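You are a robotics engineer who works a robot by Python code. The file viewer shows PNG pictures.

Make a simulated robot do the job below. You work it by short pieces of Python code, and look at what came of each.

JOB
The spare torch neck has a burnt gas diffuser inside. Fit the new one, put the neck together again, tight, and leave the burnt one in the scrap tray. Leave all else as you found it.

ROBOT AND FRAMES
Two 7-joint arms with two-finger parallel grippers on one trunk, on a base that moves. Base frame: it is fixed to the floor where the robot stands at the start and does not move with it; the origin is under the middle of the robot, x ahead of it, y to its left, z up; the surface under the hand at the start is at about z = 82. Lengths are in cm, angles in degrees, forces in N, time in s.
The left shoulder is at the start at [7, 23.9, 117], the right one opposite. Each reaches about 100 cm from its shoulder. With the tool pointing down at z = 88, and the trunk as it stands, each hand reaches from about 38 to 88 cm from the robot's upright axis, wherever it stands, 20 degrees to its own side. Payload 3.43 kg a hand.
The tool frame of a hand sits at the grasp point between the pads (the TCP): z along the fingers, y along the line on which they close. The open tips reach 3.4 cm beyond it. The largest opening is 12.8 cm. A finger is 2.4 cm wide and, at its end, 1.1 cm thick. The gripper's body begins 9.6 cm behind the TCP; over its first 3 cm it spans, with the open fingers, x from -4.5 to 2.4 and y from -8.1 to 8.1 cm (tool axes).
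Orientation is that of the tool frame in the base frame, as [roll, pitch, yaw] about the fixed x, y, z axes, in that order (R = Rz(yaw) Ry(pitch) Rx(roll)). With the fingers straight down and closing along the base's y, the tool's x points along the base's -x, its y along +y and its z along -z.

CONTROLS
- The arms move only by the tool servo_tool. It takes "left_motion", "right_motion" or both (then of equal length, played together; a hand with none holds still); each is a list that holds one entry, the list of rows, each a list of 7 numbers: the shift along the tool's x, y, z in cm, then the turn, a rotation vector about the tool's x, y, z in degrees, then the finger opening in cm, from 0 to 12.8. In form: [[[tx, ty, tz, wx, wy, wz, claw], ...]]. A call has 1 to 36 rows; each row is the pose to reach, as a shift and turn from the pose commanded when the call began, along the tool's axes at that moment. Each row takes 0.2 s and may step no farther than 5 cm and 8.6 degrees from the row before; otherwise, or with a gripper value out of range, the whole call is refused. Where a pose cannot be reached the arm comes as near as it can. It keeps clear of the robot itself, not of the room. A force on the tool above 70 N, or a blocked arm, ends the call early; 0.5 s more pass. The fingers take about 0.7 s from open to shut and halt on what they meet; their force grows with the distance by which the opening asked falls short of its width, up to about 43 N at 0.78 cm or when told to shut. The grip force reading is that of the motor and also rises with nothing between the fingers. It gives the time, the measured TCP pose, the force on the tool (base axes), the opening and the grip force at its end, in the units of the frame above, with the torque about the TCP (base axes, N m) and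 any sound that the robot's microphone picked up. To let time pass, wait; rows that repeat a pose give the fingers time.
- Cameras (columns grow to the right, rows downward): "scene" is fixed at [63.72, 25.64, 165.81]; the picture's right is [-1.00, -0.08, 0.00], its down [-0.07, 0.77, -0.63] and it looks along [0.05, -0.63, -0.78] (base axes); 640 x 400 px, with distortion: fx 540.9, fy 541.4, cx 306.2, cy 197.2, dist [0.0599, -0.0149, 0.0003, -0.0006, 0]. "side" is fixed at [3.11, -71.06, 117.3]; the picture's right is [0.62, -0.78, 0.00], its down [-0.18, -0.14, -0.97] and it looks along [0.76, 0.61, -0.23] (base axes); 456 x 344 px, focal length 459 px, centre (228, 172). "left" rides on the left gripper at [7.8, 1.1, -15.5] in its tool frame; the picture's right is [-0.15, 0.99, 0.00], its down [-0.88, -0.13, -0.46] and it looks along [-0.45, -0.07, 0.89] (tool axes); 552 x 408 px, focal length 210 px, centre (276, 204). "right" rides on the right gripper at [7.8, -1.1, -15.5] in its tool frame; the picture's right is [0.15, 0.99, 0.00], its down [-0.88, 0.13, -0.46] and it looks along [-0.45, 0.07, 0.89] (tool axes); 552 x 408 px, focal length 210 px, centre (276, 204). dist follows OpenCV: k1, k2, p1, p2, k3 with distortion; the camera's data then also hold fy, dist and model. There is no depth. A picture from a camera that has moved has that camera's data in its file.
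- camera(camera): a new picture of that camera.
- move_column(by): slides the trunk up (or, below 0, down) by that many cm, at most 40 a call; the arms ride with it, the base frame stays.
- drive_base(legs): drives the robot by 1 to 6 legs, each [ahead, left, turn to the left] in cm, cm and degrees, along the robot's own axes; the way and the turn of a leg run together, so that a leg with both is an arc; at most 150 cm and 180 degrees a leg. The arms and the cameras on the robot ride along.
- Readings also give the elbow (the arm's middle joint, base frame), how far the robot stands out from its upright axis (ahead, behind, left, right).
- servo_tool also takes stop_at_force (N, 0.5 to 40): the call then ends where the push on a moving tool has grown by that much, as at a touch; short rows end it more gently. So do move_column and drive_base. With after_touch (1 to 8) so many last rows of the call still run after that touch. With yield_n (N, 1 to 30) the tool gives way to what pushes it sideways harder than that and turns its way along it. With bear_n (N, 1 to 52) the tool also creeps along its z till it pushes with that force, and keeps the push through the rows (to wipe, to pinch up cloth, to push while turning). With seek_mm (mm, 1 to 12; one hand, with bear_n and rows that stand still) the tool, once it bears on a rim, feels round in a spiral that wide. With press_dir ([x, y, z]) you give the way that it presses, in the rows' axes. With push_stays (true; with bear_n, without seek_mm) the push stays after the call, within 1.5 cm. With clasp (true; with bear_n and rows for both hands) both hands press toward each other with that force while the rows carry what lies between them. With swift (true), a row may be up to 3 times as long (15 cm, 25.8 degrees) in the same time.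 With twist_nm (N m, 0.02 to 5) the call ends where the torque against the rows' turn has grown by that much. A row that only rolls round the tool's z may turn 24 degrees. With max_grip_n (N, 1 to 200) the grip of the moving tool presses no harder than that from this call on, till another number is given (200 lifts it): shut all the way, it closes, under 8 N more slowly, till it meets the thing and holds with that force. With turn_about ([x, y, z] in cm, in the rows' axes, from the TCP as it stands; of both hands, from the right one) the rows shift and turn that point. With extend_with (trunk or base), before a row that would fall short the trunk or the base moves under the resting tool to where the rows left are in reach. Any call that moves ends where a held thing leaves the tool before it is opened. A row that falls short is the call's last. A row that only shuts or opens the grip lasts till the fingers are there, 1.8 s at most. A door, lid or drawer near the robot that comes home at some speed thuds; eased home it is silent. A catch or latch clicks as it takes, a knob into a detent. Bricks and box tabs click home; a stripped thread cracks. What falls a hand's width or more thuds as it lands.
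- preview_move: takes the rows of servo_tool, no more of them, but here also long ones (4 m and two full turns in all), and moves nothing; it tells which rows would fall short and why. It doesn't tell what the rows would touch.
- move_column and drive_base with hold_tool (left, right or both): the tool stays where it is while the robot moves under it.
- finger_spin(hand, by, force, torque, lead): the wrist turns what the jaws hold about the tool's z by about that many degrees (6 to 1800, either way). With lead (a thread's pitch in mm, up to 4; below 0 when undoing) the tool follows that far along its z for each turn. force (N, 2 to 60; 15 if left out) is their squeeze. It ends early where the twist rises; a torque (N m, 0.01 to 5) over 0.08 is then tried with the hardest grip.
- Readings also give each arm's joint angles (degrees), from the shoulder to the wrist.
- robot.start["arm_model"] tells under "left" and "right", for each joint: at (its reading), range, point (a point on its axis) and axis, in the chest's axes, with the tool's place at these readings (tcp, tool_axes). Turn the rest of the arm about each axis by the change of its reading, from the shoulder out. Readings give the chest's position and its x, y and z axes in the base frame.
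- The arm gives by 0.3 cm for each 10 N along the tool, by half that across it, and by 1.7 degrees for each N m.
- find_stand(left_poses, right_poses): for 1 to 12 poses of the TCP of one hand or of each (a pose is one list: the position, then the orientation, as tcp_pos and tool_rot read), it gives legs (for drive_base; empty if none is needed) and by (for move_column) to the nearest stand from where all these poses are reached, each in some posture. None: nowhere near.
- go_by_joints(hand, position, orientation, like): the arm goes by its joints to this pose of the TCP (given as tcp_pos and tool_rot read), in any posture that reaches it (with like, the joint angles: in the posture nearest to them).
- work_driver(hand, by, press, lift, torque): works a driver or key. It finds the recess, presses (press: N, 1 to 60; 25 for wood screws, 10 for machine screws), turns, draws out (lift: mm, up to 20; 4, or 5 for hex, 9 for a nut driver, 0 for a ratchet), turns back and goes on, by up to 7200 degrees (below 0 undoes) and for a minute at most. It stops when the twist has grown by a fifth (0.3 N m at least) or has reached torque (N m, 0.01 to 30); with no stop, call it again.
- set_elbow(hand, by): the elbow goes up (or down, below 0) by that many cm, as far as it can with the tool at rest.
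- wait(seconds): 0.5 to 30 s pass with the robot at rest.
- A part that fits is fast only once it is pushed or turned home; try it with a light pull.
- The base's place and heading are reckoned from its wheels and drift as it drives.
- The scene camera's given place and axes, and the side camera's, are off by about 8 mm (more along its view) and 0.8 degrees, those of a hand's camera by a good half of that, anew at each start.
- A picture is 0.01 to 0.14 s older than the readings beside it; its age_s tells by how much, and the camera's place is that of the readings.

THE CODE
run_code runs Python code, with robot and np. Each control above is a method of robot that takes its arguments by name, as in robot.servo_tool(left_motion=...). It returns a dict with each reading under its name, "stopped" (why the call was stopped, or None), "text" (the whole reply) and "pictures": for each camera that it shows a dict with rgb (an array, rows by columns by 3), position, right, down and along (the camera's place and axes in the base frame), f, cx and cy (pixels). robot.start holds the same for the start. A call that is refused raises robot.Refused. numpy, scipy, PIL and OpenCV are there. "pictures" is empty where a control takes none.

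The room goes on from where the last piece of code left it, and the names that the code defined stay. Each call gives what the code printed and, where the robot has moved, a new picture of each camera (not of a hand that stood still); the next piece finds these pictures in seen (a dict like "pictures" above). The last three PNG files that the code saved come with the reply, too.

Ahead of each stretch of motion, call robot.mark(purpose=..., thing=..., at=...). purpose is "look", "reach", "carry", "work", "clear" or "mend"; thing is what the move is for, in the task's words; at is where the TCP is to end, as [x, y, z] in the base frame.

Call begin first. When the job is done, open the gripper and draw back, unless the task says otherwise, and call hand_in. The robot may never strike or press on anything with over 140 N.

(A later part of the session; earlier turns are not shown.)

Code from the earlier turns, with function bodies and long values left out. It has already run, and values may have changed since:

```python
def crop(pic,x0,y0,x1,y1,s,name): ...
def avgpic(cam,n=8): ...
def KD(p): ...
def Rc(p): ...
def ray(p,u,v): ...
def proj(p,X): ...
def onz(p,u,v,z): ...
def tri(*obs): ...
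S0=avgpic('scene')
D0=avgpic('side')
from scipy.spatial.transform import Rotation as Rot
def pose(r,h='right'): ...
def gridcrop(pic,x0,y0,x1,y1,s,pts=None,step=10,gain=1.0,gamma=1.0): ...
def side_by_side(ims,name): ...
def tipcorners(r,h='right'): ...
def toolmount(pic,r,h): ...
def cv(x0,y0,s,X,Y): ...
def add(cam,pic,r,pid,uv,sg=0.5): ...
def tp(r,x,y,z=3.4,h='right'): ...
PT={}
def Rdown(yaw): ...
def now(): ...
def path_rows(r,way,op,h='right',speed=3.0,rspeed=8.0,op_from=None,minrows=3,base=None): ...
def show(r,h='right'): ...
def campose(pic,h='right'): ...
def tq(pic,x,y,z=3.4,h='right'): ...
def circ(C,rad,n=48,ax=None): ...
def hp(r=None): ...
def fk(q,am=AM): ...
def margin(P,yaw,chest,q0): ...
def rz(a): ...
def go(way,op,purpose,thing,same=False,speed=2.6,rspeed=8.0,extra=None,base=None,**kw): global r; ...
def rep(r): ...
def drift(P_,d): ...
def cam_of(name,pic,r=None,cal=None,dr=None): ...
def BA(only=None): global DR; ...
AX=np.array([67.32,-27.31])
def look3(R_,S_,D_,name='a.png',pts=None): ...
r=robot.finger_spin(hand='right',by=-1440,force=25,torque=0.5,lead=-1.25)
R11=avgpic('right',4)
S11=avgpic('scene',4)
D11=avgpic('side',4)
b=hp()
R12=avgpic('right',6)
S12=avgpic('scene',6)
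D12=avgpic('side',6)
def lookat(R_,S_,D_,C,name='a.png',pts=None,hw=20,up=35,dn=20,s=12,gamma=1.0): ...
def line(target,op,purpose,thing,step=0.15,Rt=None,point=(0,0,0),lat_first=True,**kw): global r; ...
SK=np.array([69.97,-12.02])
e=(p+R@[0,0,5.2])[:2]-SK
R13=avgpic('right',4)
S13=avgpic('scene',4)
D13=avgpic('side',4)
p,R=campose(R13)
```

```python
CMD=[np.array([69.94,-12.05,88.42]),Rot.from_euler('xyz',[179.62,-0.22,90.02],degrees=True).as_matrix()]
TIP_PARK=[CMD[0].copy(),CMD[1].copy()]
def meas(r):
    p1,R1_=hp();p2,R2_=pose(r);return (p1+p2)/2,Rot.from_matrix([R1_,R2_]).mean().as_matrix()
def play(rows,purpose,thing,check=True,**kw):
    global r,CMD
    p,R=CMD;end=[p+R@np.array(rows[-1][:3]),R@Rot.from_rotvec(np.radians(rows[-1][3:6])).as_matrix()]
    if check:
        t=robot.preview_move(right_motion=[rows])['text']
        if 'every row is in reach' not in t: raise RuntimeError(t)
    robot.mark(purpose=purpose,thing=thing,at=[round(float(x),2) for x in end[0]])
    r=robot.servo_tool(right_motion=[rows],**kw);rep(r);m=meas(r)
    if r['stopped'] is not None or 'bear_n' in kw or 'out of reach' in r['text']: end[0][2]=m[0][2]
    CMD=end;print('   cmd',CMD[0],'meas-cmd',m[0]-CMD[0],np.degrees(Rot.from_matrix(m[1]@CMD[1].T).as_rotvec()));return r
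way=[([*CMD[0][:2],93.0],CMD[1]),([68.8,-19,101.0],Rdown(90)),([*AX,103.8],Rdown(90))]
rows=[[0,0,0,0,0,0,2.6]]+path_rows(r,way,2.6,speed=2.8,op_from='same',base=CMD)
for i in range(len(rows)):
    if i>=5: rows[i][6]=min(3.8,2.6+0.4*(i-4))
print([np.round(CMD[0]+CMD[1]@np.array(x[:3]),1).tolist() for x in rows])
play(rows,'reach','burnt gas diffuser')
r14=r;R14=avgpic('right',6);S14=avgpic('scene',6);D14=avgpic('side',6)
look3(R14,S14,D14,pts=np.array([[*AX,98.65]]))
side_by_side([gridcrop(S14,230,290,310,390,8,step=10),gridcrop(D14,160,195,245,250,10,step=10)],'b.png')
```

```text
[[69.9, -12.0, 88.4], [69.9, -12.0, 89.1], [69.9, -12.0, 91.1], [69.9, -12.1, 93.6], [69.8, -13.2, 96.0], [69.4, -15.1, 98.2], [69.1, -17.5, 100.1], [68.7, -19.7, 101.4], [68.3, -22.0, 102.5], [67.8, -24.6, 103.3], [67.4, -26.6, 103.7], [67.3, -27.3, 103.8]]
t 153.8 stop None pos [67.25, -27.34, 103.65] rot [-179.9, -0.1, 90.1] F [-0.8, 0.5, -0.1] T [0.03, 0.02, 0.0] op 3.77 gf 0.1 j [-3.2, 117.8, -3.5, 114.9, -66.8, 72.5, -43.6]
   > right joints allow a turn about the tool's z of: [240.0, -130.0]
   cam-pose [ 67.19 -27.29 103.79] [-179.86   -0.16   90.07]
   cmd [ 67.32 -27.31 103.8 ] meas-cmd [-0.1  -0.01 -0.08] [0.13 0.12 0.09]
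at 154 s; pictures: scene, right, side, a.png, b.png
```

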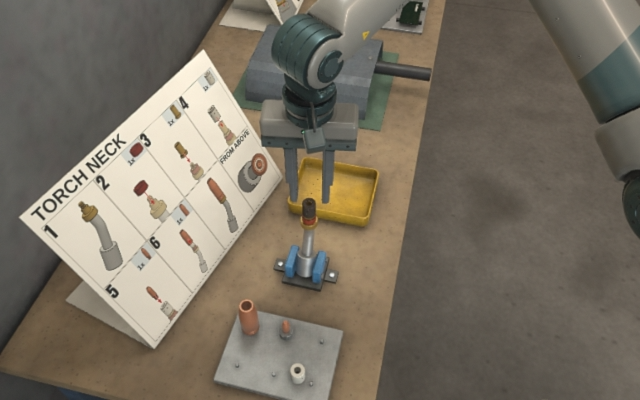

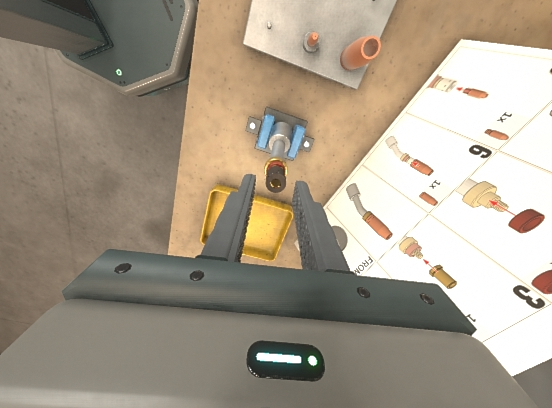

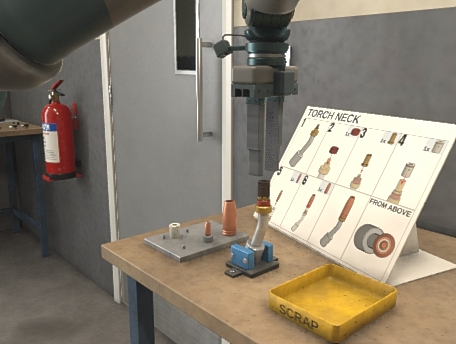

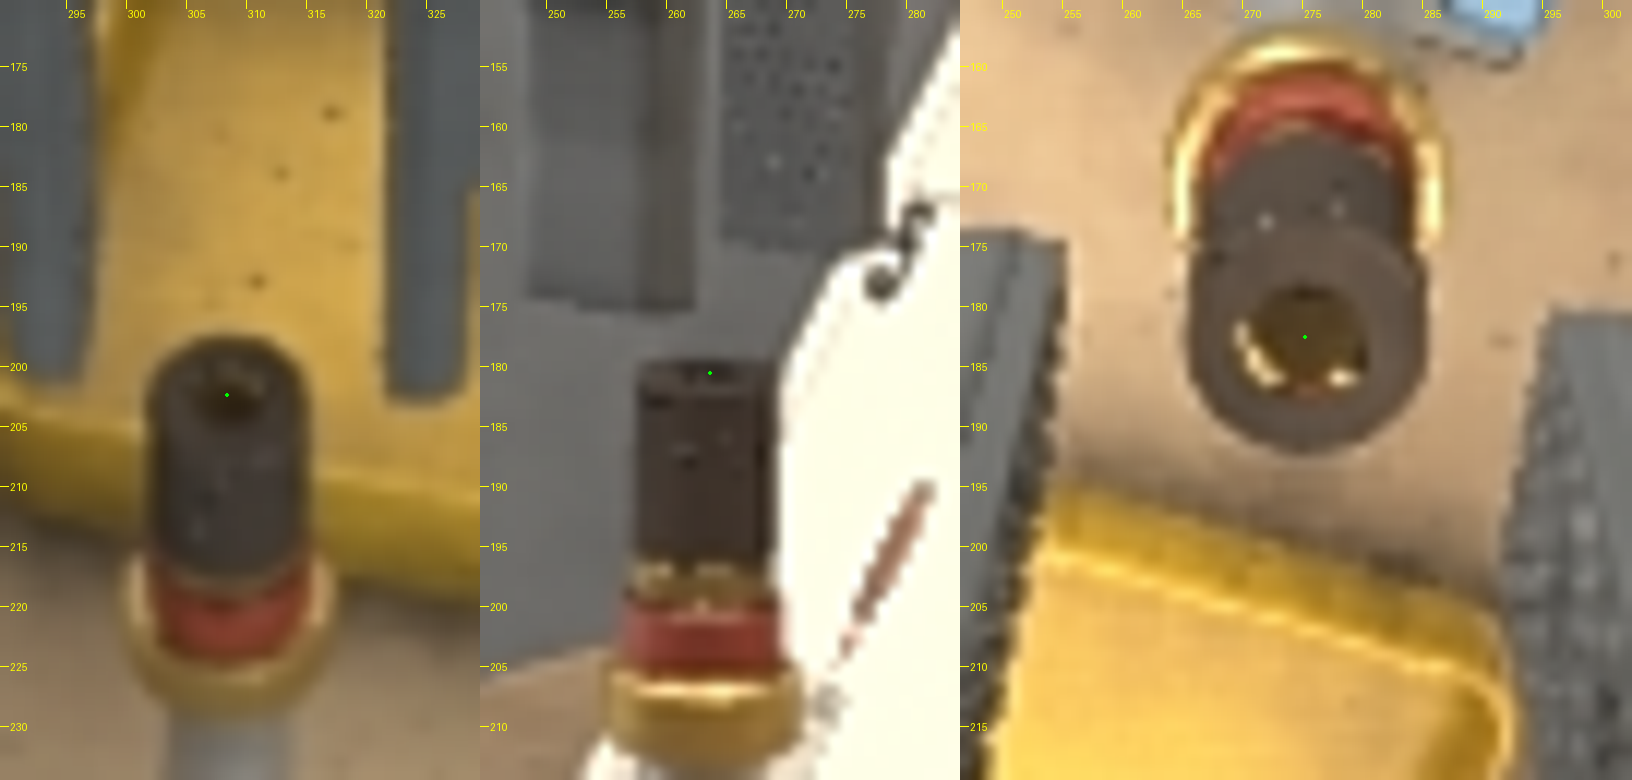

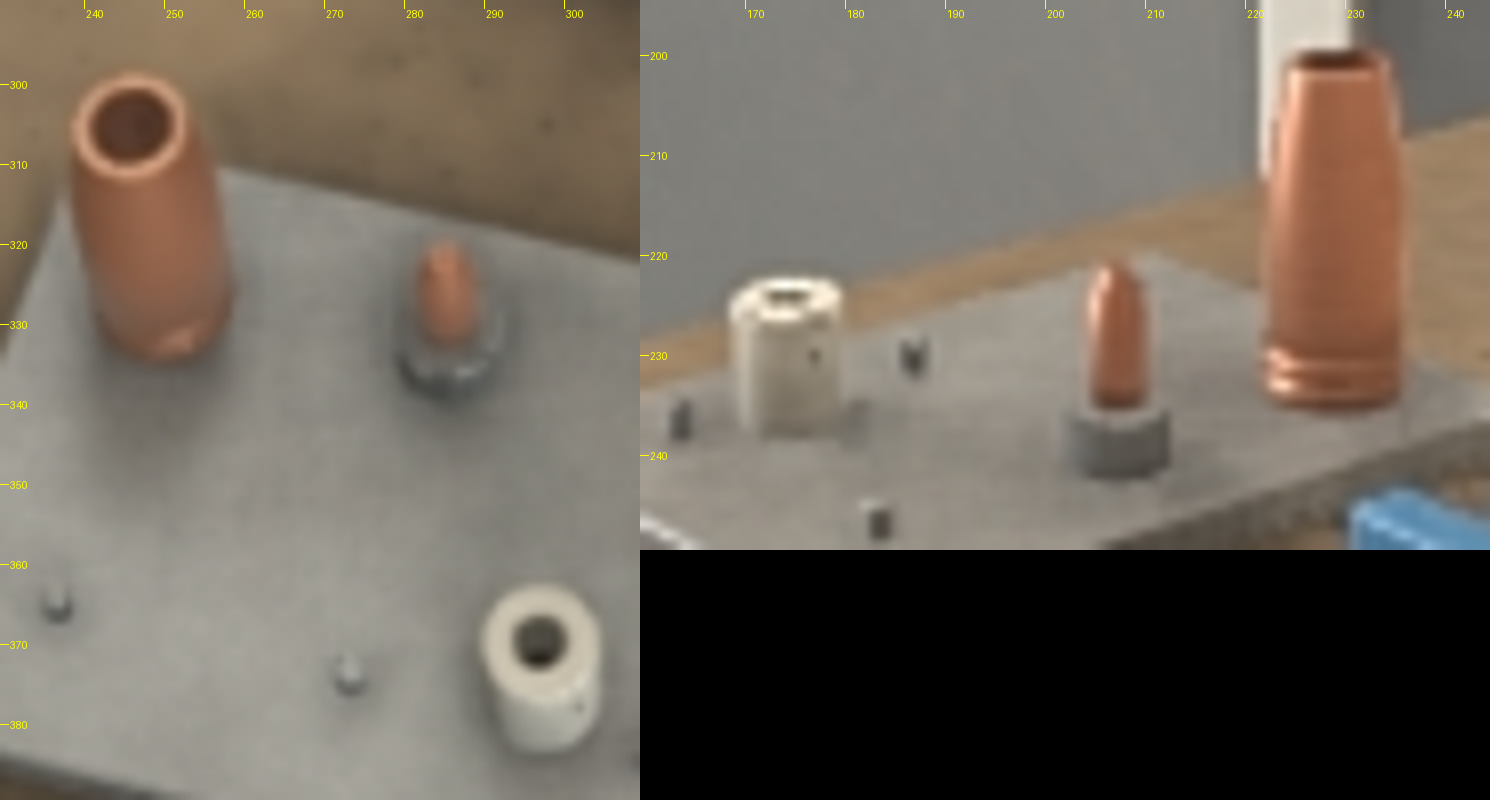

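```python
CMD[0]+=np.array([-0.13,0.02,-0.03])
rows=path_rows(r,[([*AX,100.3],Rdown(90))],2.9,speed=1.2,base=CMD);rows+=[rows[-1][:6]+[0.0]]
play(rows,'reach','burnt gas diffuser',max_grip_n=18)
r15=r;R15=avgpic('right',6);S15=avgpic('scene',6);D15=avgpic('side',6)
p,R=campose(R15)
look3(R15,S15,D15,pts=np.array([p+R@[0,0,1.65]]))
```

```text
t 155.8 stop None pos [67.58, -27.39, 100.2] rot [180.0, 0.1, 90.1] F [-0.7, 0.5, -0.2] T [0.03, 0.04, -0.03] op 2.15 gf 17.1 j [-6.6, 116.2, -4.0, 115.9, -70.4, 69.3, -42.0]
   > right joints allow a turn about the tool's z of: [240.0, -130.0]
   cam-pose [ 67.47 -27.41 100.29] [179.94   0.05  90.04]
   cmd [ 67.32 -27.31 100.3 ] meas-cmd [ 0.21 -0.09 -0.06] [-0.07 -0.03  0.07]
at 156 s; pictures: scene, right, side, a.png
```

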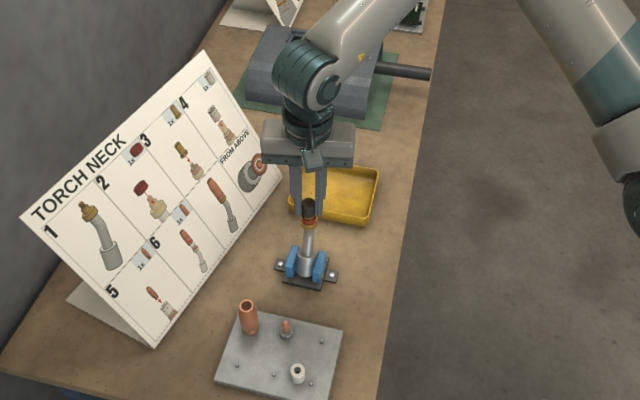

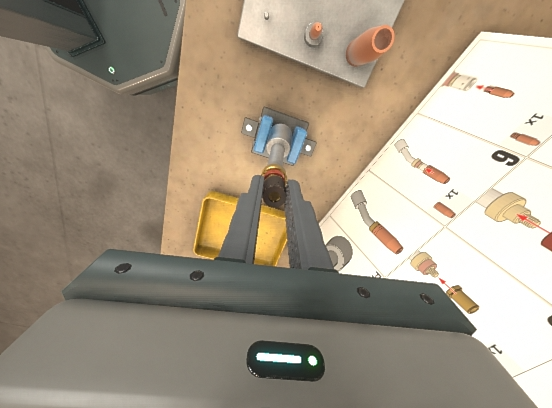

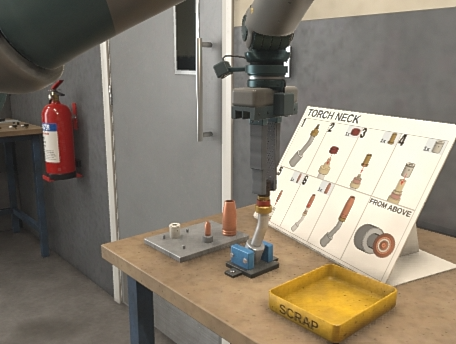

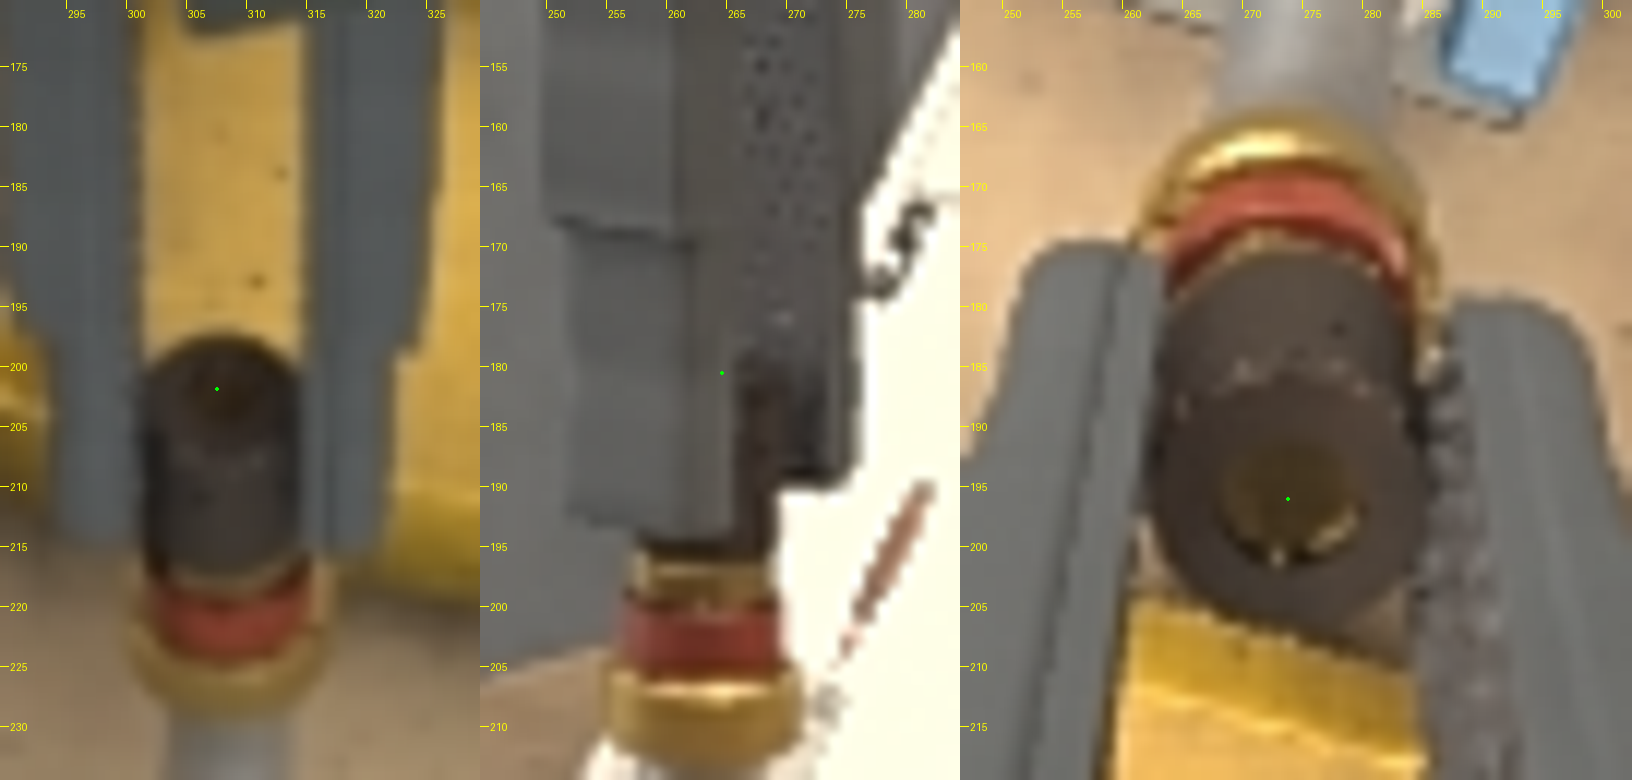

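```python
CMD[0]+=np.array([0.08,-0.05,0.0])
rows=[[0,0,-z,0,0,0,0] for z in (0.2,0.6,1.1,1.6,2.1,2.6,3.1,3.6)]
play(rows,'work','burnt gas diffuser: lift it off the holder',stop_at_force=12)
r16=r;R16=avgpic('right',6);S16=avgpic('scene',6);D16=avgpic('side',6)
p,R=campose(R16)
look3(R16,S16,D16,pts=np.array([p+R@[0,0,1.65],p+R@[0,0,4.35]]))
allp=np.array([PT[k] for k in PT])
side_by_side([gridcrop(P_,185,35,300,190,6,proj(cam_of('right',P_),allp),gamma=1.3) for P_ in (R12,R13)],'b.png')
```

```text
t 157.9 stop None pos [67.69, -27.37, 103.91] rot [179.9, 0.1, 90.1] F [0.3, -0.2, -0.8] T [0.01, 0.02, 0.01] op 2.15 gf 16.6 j [-3.9, 117.9, -2.7, 114.4, -66.9, 72.9, -43.7]
   > right joints allow a turn about the tool's z of: [240.0, -130.0]
   cam-pose [ 67.51 -27.43 103.89] [179.94   0.08  90.11]
   cmd [ 67.4  -27.36 103.9 ] meas-cmd [ 0.2  -0.04  0.  ] [-0.09 -0.08  0.11]
at 158 s; pictures: scene, right, side, a.png, b.png
```

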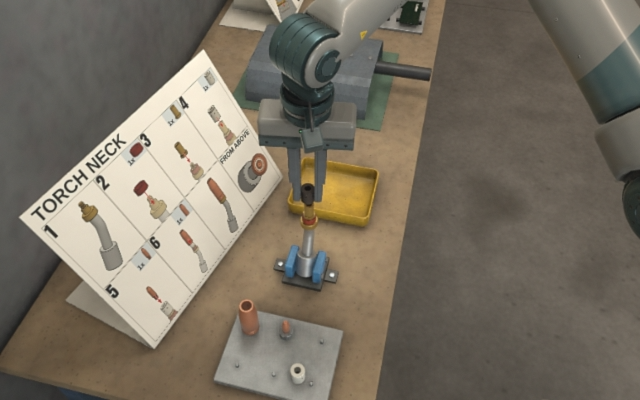

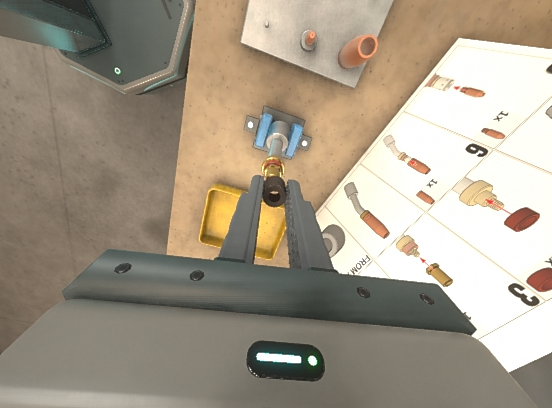

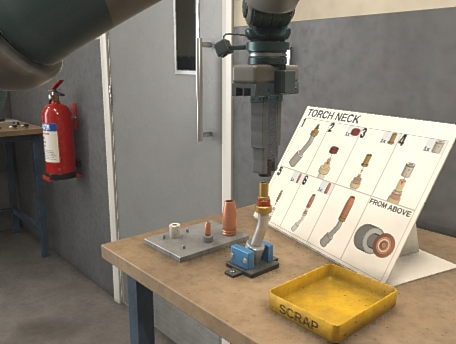

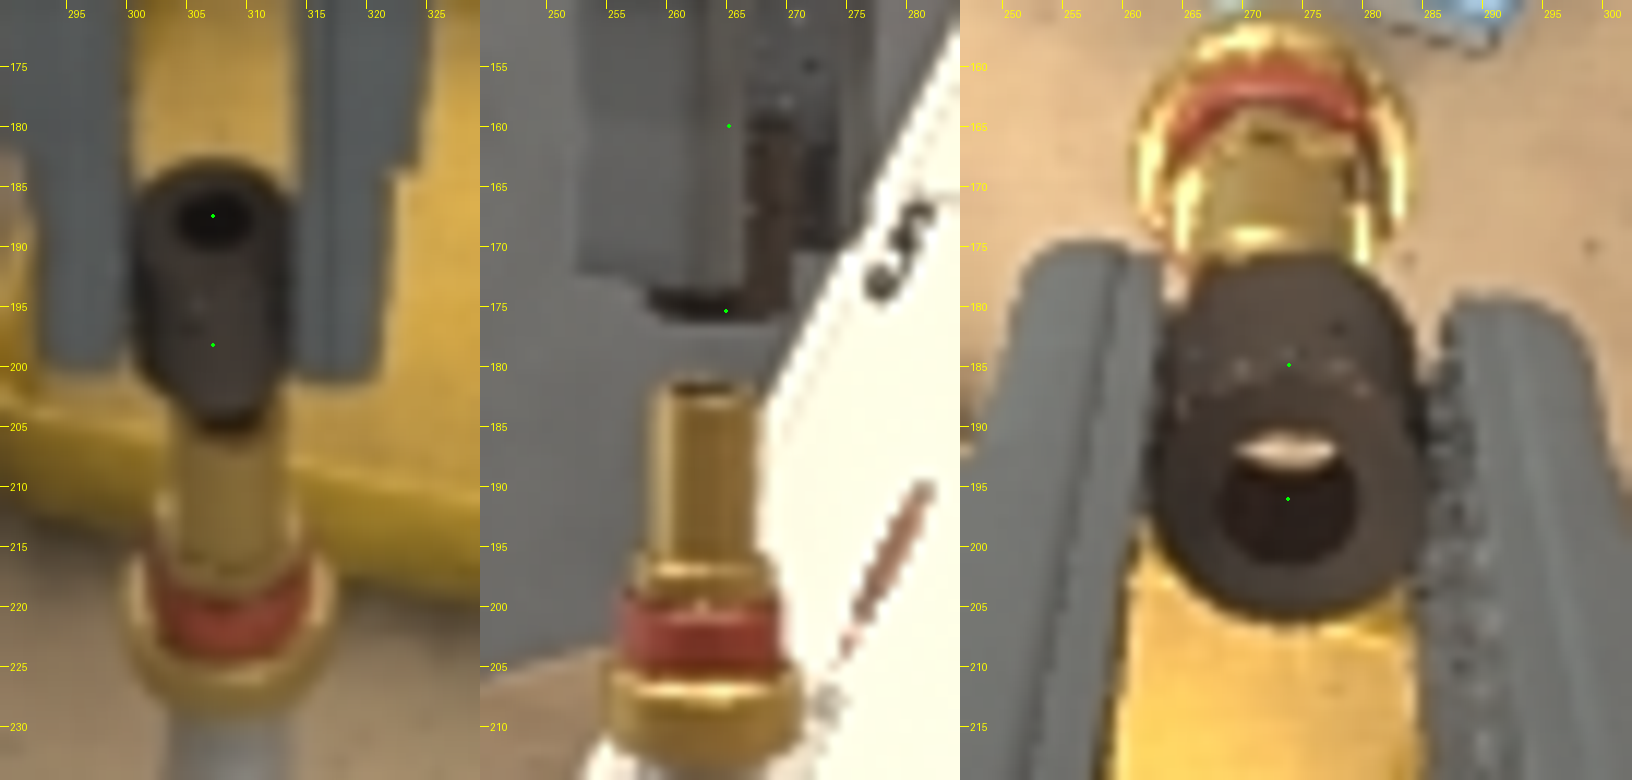

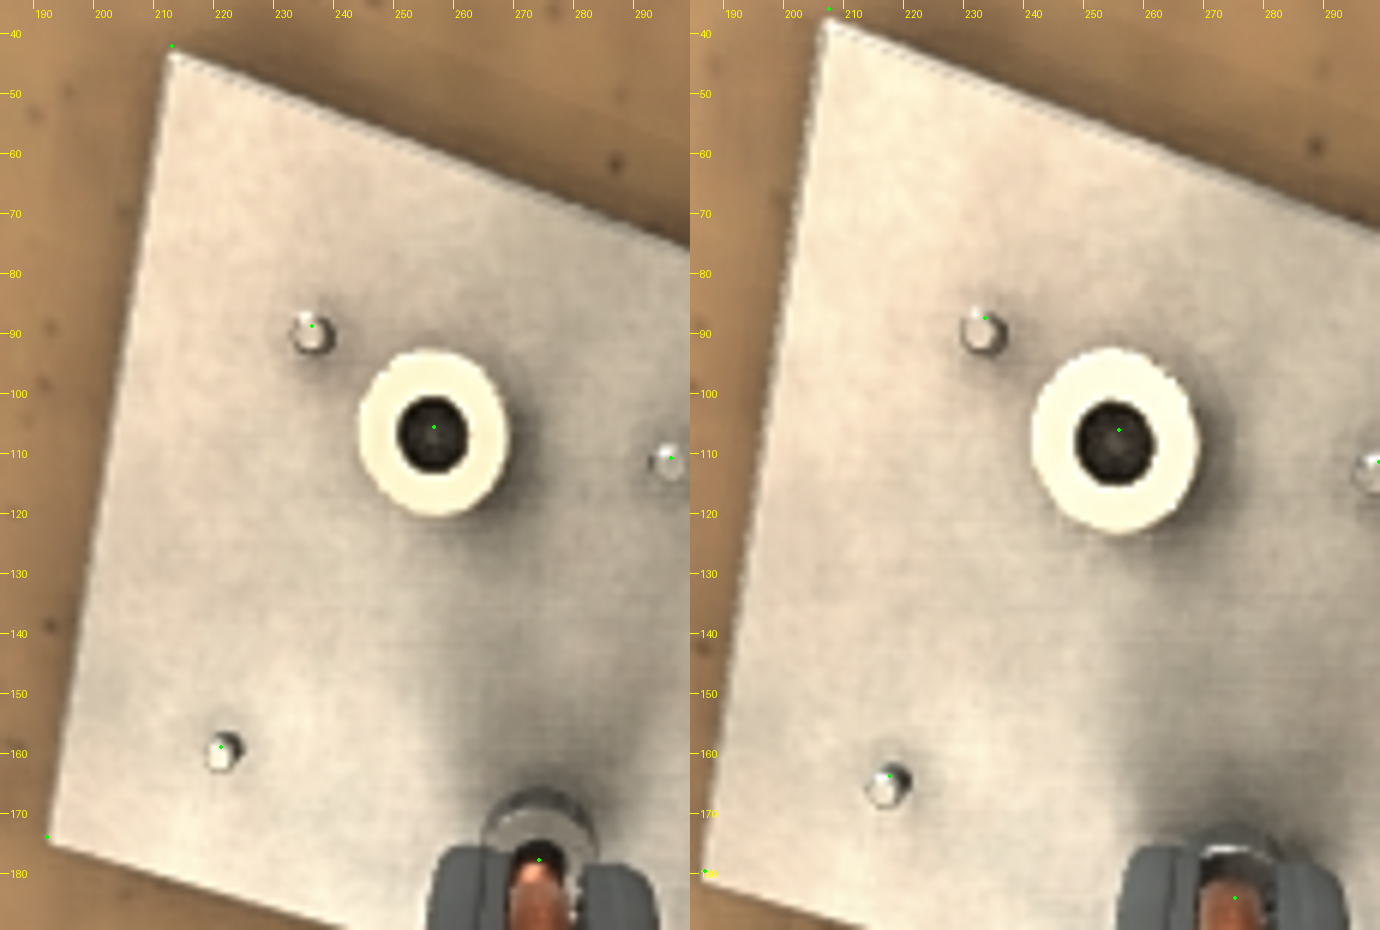

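```python
CMD[0]=np.array([67.49,-27.42,103.89])
cs=cam_of('scene',S0);cd=cam_of('side',D0)
cor=[tri((cs,*cv(200,150,5,*a)),(cd,*cv(130,90,4,*b_)))[0] for a,b_ in (((524,40),(1066,800)),((888,102),(826,942)),((832,345),(557,808)),((443,260),(800,697)))]
print(np.array(cor),np.mean(cor,0));TR=np.mean(cor,0)[:2]
rows=path_rows(r,[([66.4,-31.5,103.2],Rdown(90)),([*TR,92.0],Rdown(90)),([*TR,87.7],Rdown(90))],0.0,speed=2.6,op_from='same',base=CMD)
play(rows,'carry','burnt gas diffuser, to the scrap tray')
rows=[[0,0,0.12*(i+1),0,0,0,0] for i in range(13)]
play(rows,'carry','burnt gas diffuser, set down in the scrap tray',stop_at_force=3)
r17=r;R17=avgpic('right',4);S17=avgpic('scene',4);D17=avgpic('side',4)
p,R=campose(R17);lookat(R17,S17,D17,p+R@[0,0,4.35],hw=30,up=45,dn=30,s=8)
```

```text
[[ 69.98 -50.09  84.53]
 [ 54.99 -47.47  84.75]
 [ 57.18 -35.33  84.61]
 [ 72.08 -38.08  84.68]] [ 63.56 -42.74  84.64]
t 160.8 stop None pos [63.62, -42.68, 87.85] rot [180.0, 0.1, 90.1] F [-0.5, 0.4, 0.4] T [0.0, -0.01, 0.07] op 2.15 gf 16.8 j [19.6, 111.3, -50.4, 111.7, -80.0, 56.0, -59.0]
   > right joints allow a turn about the tool's z of: [320.0, -110.0]
   cam-pose [ 63.39 -42.66  87.91] [179.95   0.1   90.02]
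   cmd [ 63.56 -42.74  87.7 ] meas-cmd [-0.05  0.08  0.18] [-0.1  -0.03  0.06]
t 164.1 stop stopped in row 13 (right hand): the force on the tool changed by as much as was asked; the commanded pose now lies on the row's line, as far along as the tool got pos [63.5, -42.73, 86.48] rot [180.0, 0.1, 90.1] F [-0.4, 1.6, 1.6] T [0.03, -0.05, 0.02] op 2.15 gf 17.3 j [19.0, 110.2, -51.0, 111.3, -81.3, 55.0, -58.4]
   > right joints allow a turn about the tool's z of: [330.0, -110.0]
   > stopped in row 13 (right hand): the force on the tool changed by as much as was asked; the commanded pose now lies on the row's line, as far along as the tool got
   cam-pose [ 63.53 -42.76  86.44] [179.98   0.04  90.08]
   cmd [ 63.56 -42.74  86.46] meas-cmd [-0.05 -0.    0.  ] [-0.07 -0.01  0.09]
at 164 s; pictures: scene, right, side, a.png
```

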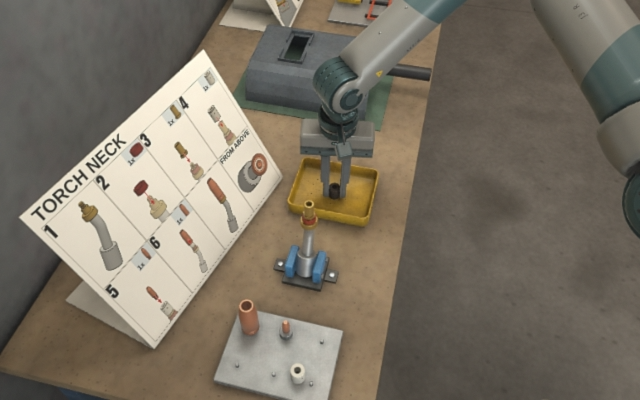

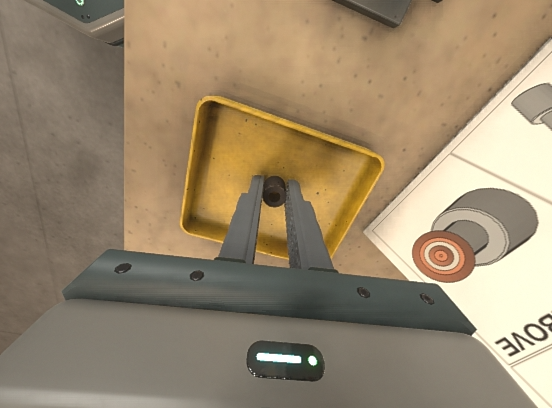

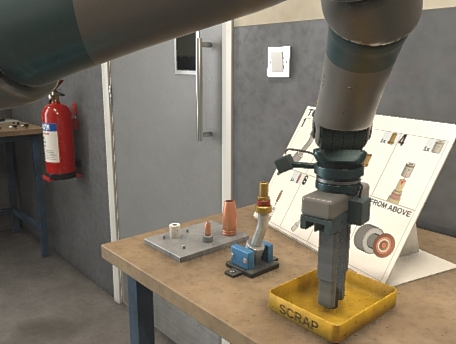

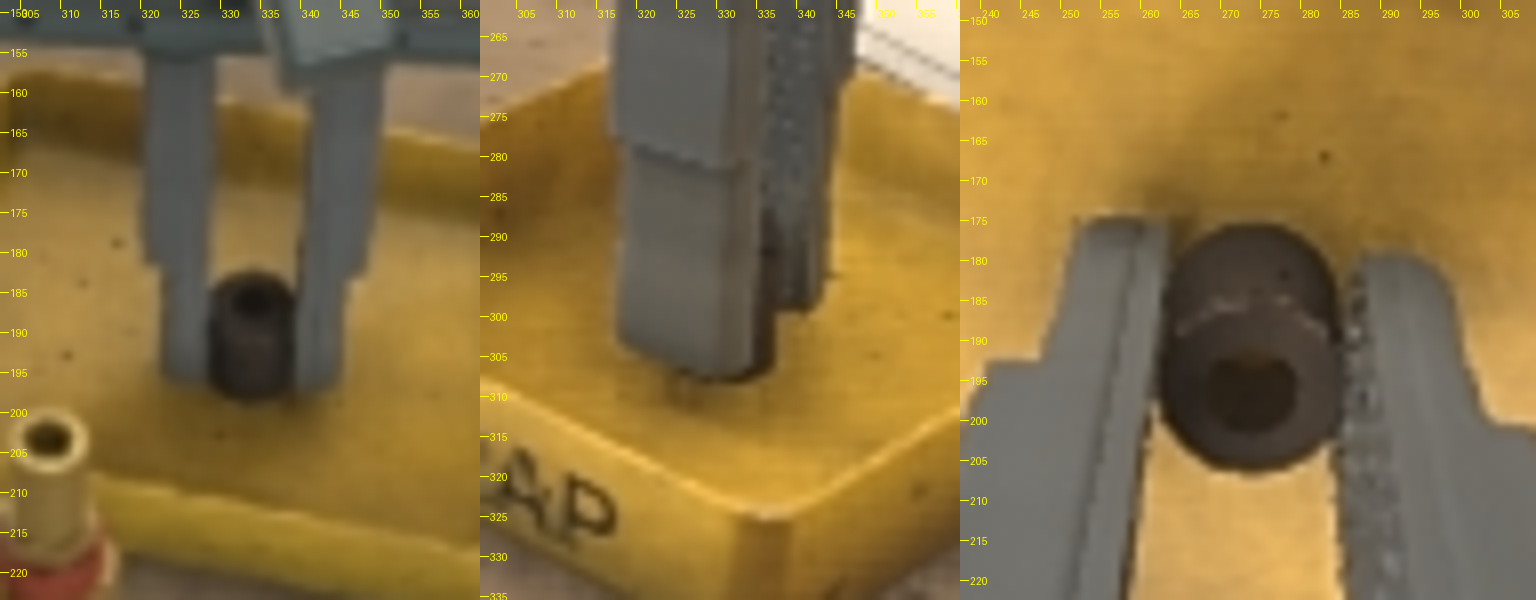

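```python
for P_,xy in ((R12,dict(new=(433,434),c2=(49,841),c4=(170,50))),(R13,dict(new=(1115-690,443),c2=(703-690,877),c4=(826-690,17)))):
    for k,v in xy.items(): add('right',P_,None,k,cv(185,35,6,*v),.4 if k=='new' else .8)
add('right',R12,None,'sock',(274.2,178.4),.4)
BA(only=['new','sock','tiptop'])
NW=np.array([PT['new'][0],PT['new'][1]-0.03])
rows=[[0,0,0,0,0,0,3.5]]+[[0,0,-z,0,0,0,3.5] for z in (0.6,)]
way=[([*CMD[0][:2],91.0],Rdown(90)),([64.6,-35.5,102.3],Rdown(90)),([65.6,-27.3,104.4],Rdown(90)),([66.6,-19,102.3],Rdown(90)),([*NW,93.0],Rdown(90)),([*NW,90.6],Rdown(90))]
rows=[[0,0,0,0,0,0,3.5]]+path_rows(r,way,3.5,speed=3.2,op_from='same',base=CMD)
print([np.round(CMD[0]+CMD[1]@np.array(x[:3]),1).tolist() for x in rows])
play(rows,'reach','new gas diffuser')
r18=r;R18=avgpic('right',6);S18=avgpic('scene',6);D18=avgpic('side',6)
p,R=campose(R18);lookat(R18,S18,D18,PT['new'],pts=np.array([PT['new'],p+R@[0,0,p[2]-PT['new'][2]]]),up=30,dn=25)
```

```text
right [ 0.08 -0.06 -0.16 -0.09 -0.12 -0.23] [0.04 0.03 0.07 0.07 0.08 0.08]
drift [-0.04 -0.08 -0.08] [0.02 0.02 0.1 ]
new [67.4  -5.11 85.71] [0.03 0.04 0.09]
sock [ 69.95 -12.01  84.25] [0.03 0.04 0.09]
tiptop [ 67.3  -27.32 101.58] [0.03 0.04 0.07]
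rms 0.7377734641061153
  out side [ 44.39 -45.71 108.18] [-1.99 -0.43]
  out right tiptop [ 0.71 -0.58]
  out right new [ 0.43 -1.61]
[[63.6, -42.7, 86.5], [63.6, -42.7, 86.8], [63.6, -42.7, 88.0], [63.6, -42.7, 89.8], [63.6, -42.6, 92.2], [63.7, -41.6, 95.2], [64.0, -39.9, 98.2], [64.3, -37.7, 100.6], [64.6, -35.5, 102.3], [64.9, -32.9, 103.4], [65.3, -29.8, 104.2], [65.7, -26.7, 104.4], [66.1, -23.7, 103.9], [66.4, -20.8, 102.9], [66.7, -18.0, 101.9], [66.9, -14.7, 100.7], [67.1, -11.4, 99.2], [67.2, -8.4, 97.5], [67.4, -6.2, 95.5], [67.4, -5.2, 93.7], [67.4, -5.1, 92.2], [67.4, -5.1, 91.0], [67.4, -5.1, 90.6]]
t 169.4 stop None pos [67.36, -5.12, 90.68] rot [180.0, 0.1, 90.1] F [0.8, 0.1, -0.1] T [0.01, 0.01, -0.02] op 3.53 gf 0.1 j [-49.9, 137.5, 27.1, 116.9, -74.7, 49.7, -12.3]
   > right joints allow a turn about the tool's z of: [190.0, -160.0]
   cam-pose [67.24 -5.13 90.62] [-179.94    0.04   90.02]
   cmd [67.4  -5.14 90.6 ] meas-cmd [-0.1   0.02  0.05] [-0.07  0.03  0.06]
at 169 s; pictures: scene, right, side, a.png
```

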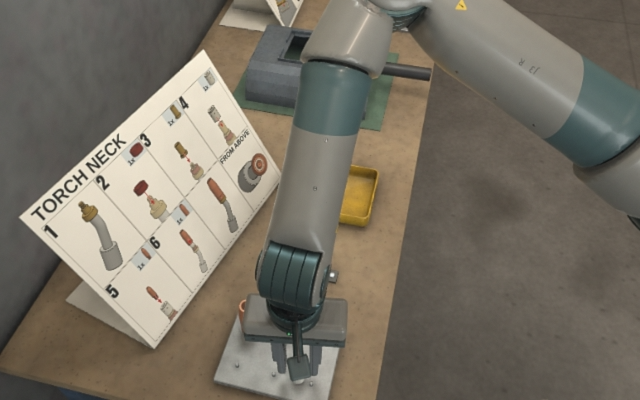

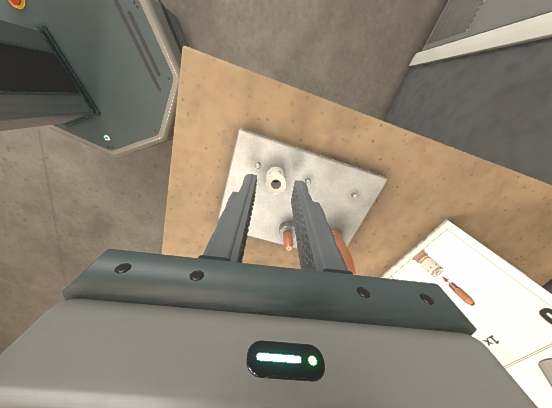

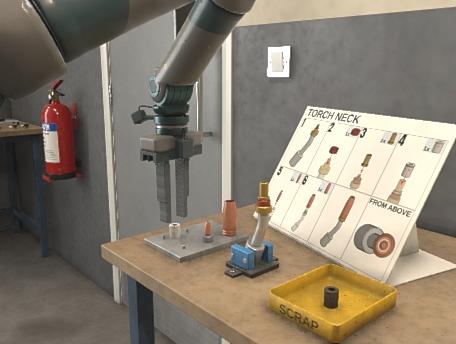

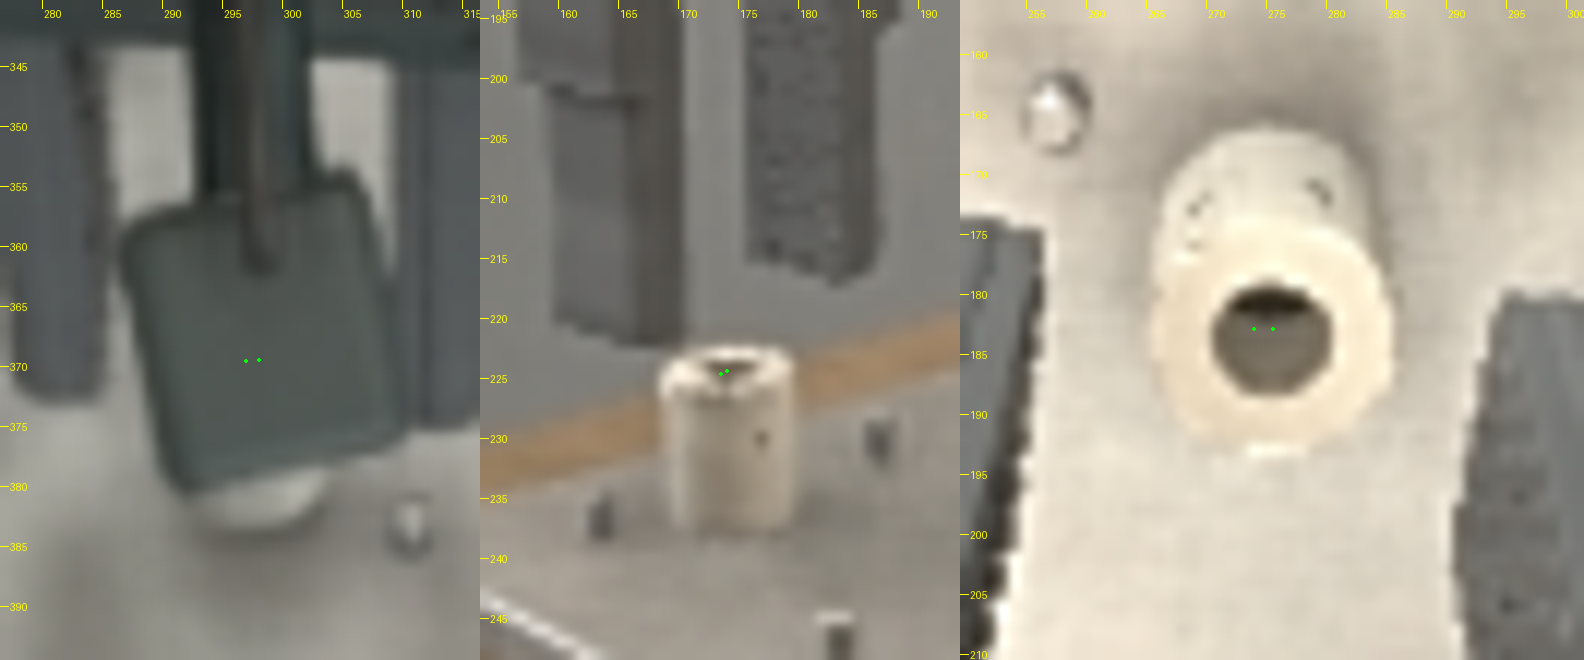

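```python
NW=np.array([67.40,-5.20])
rows=path_rows(r,[([*NW,87.5],Rdown(90))],2.9,speed=1.1,base=CMD);rows+=[rows[-1][:6]+[0.0]]
play(rows,'reach','new gas diffuser',max_grip_n=16)
r19=r;R19=avgpic('right',6);S19=avgpic('scene',4);D19=avgpic('side',4)
p,R=campose(R19);lookat(R19,S19,D19,PT['new'],pts=np.array([p+R@[0,0,p[2]-PT['new'][2]]]),up=30,dn=25)
```

```text
t 172.2 stop None pos [67.2, -5.01, 87.38] rot [-179.9, 0.0, 90.2] F [0.5, -0.5, 1.3] T [0.01, 0.09, 0.0] op 2.16 gf 12.7 j [-53.6, 138.4, 26.1, 116.5, -77.9, 46.3, -10.2]
   > right joints allow a turn about the tool's z of: [180.0, -160.0]
   cam-pose [67.1  -5.15 87.37] [-179.88   -0.1    90.15]
   cmd [67.4 -5.2 87.5] meas-cmd [-0.25  0.12 -0.12] [0.05 0.11 0.17]
at 172 s; pictures: scene, right, side, a.png
```

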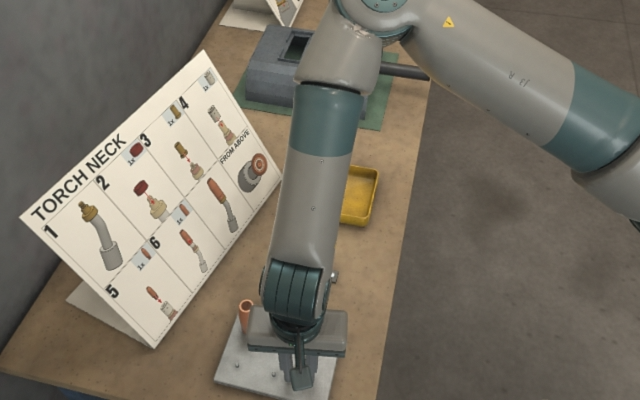

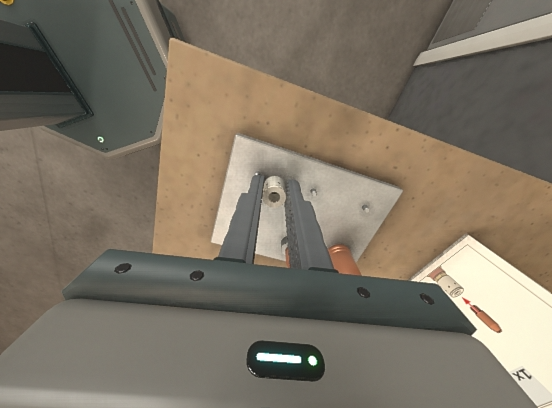

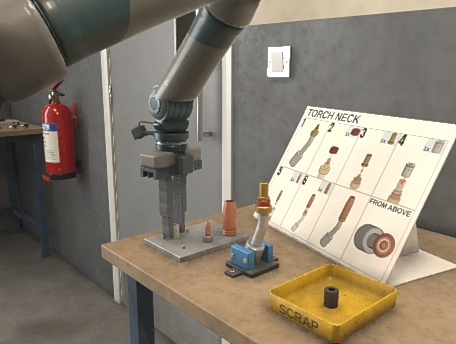

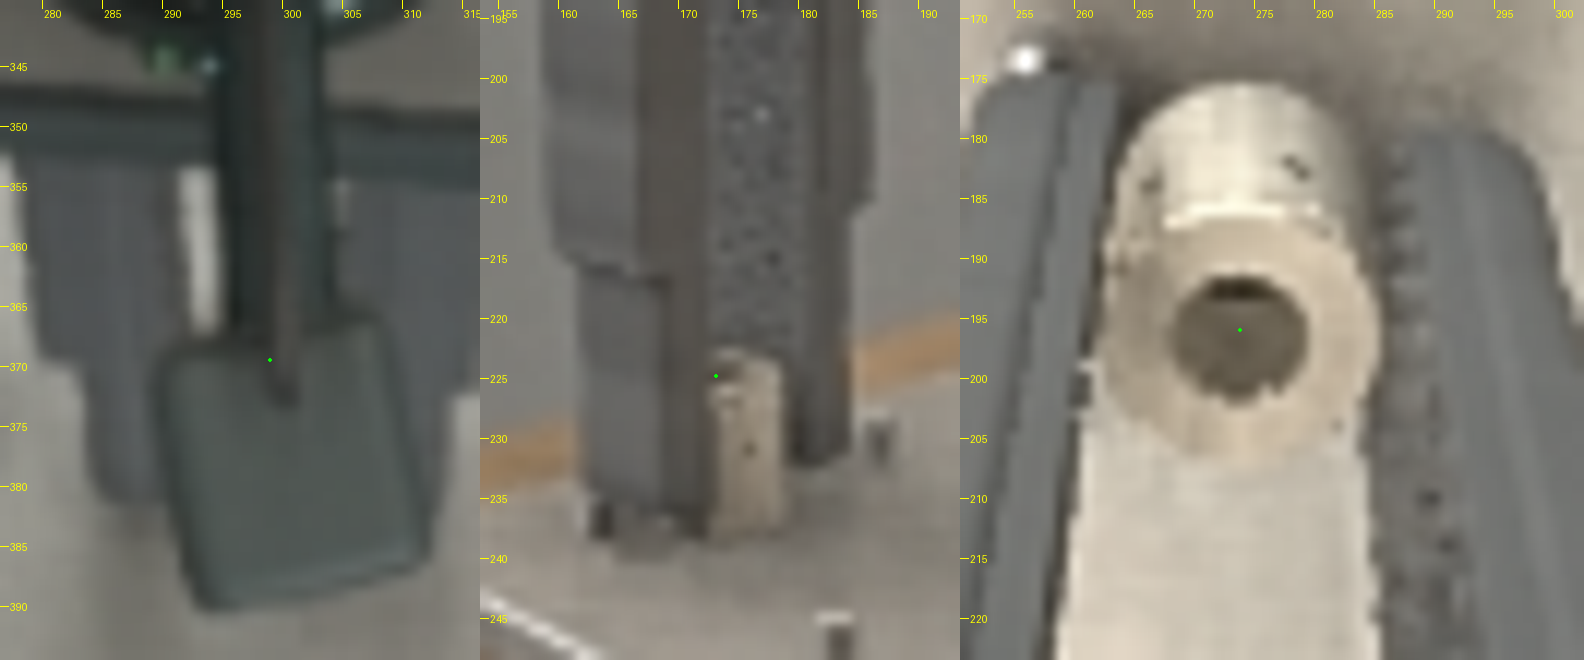

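```python
AX=np.array([67.31,-27.32]);DP=np.array([-0.04,0,4.4])
tgt=np.array([*AX,99.1])-Rdown(90)@DP
way=[([*CMD[0][:2],91.5],Rdown(90)),([67.35,-12,99.5],Rdown(90)),([67.33,-22.5,104.6],Rdown(90)),([*tgt[:2],104.4],Rdown(90)),(tgt,Rdown(90))]
rows=path_rows(r,way,0.0,speed=2.6,op_from='same',base=CMD)
print([np.round(CMD[0]+CMD[1]@np.array(x[:3]),1).tolist() for x in rows])
play(rows,'carry','new gas diffuser, to the tip holder')
r20=r;R20=avgpic('right',6);S20=avgpic('scene',6);D20=avgpic('side',6)
p,R=campose(R20);print('bottom at',p+R@DP)
look3(R20,S20,D20,pts=np.vstack([[p+R@[-.04,0,1.65],p+R@DP,[*AX,98.45]],circ([*AX,94.35],1.45,16)]))
```

```text
[[67.4, -5.2, 87.9], [67.4, -5.2, 89.2], [67.4, -5.2, 91.2], [67.4, -5.7, 93.3], [67.4, -7.1, 95.4], [67.4, -9.1, 97.3], [67.4, -11.2, 98.9], [67.3, -13.1, 100.3], [67.3, -15.2, 101.8], [67.3, -17.4, 103.1], [67.3, -19.8, 104.1], [67.3, -22.1, 104.6], [67.3, -25.0, 104.6], [67.3, -27.1, 104.5], [67.3, -27.3, 104.0], [67.3, -27.3, 103.5]]
t 176.1 stop None pos [67.28, -27.24, 103.36] rot [-179.7, 0.2, 90.1] F [-0.6, 0.2, -0.4] T [0.0, 0.0, 0.01] op 2.16 gf 12.9 j [-6.0, 106.9, 8.4, 115.0, -73.9, 85.1, -38.6]
   > right joints allow a turn about the tool's z of: [240.0, -130.0]
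   cam-pose [ 67.23 -27.22 103.44] [-179.69    0.09   90.07]
   cmd [ 67.31 -27.28 103.5 ] meas-cmd [-0.06  0.05 -0.1 ] [-0.14  0.3   0.08]
bottom at [ 67.2  -27.27  99.04]
at 176 s; pictures: scene, right, side, a.png
```

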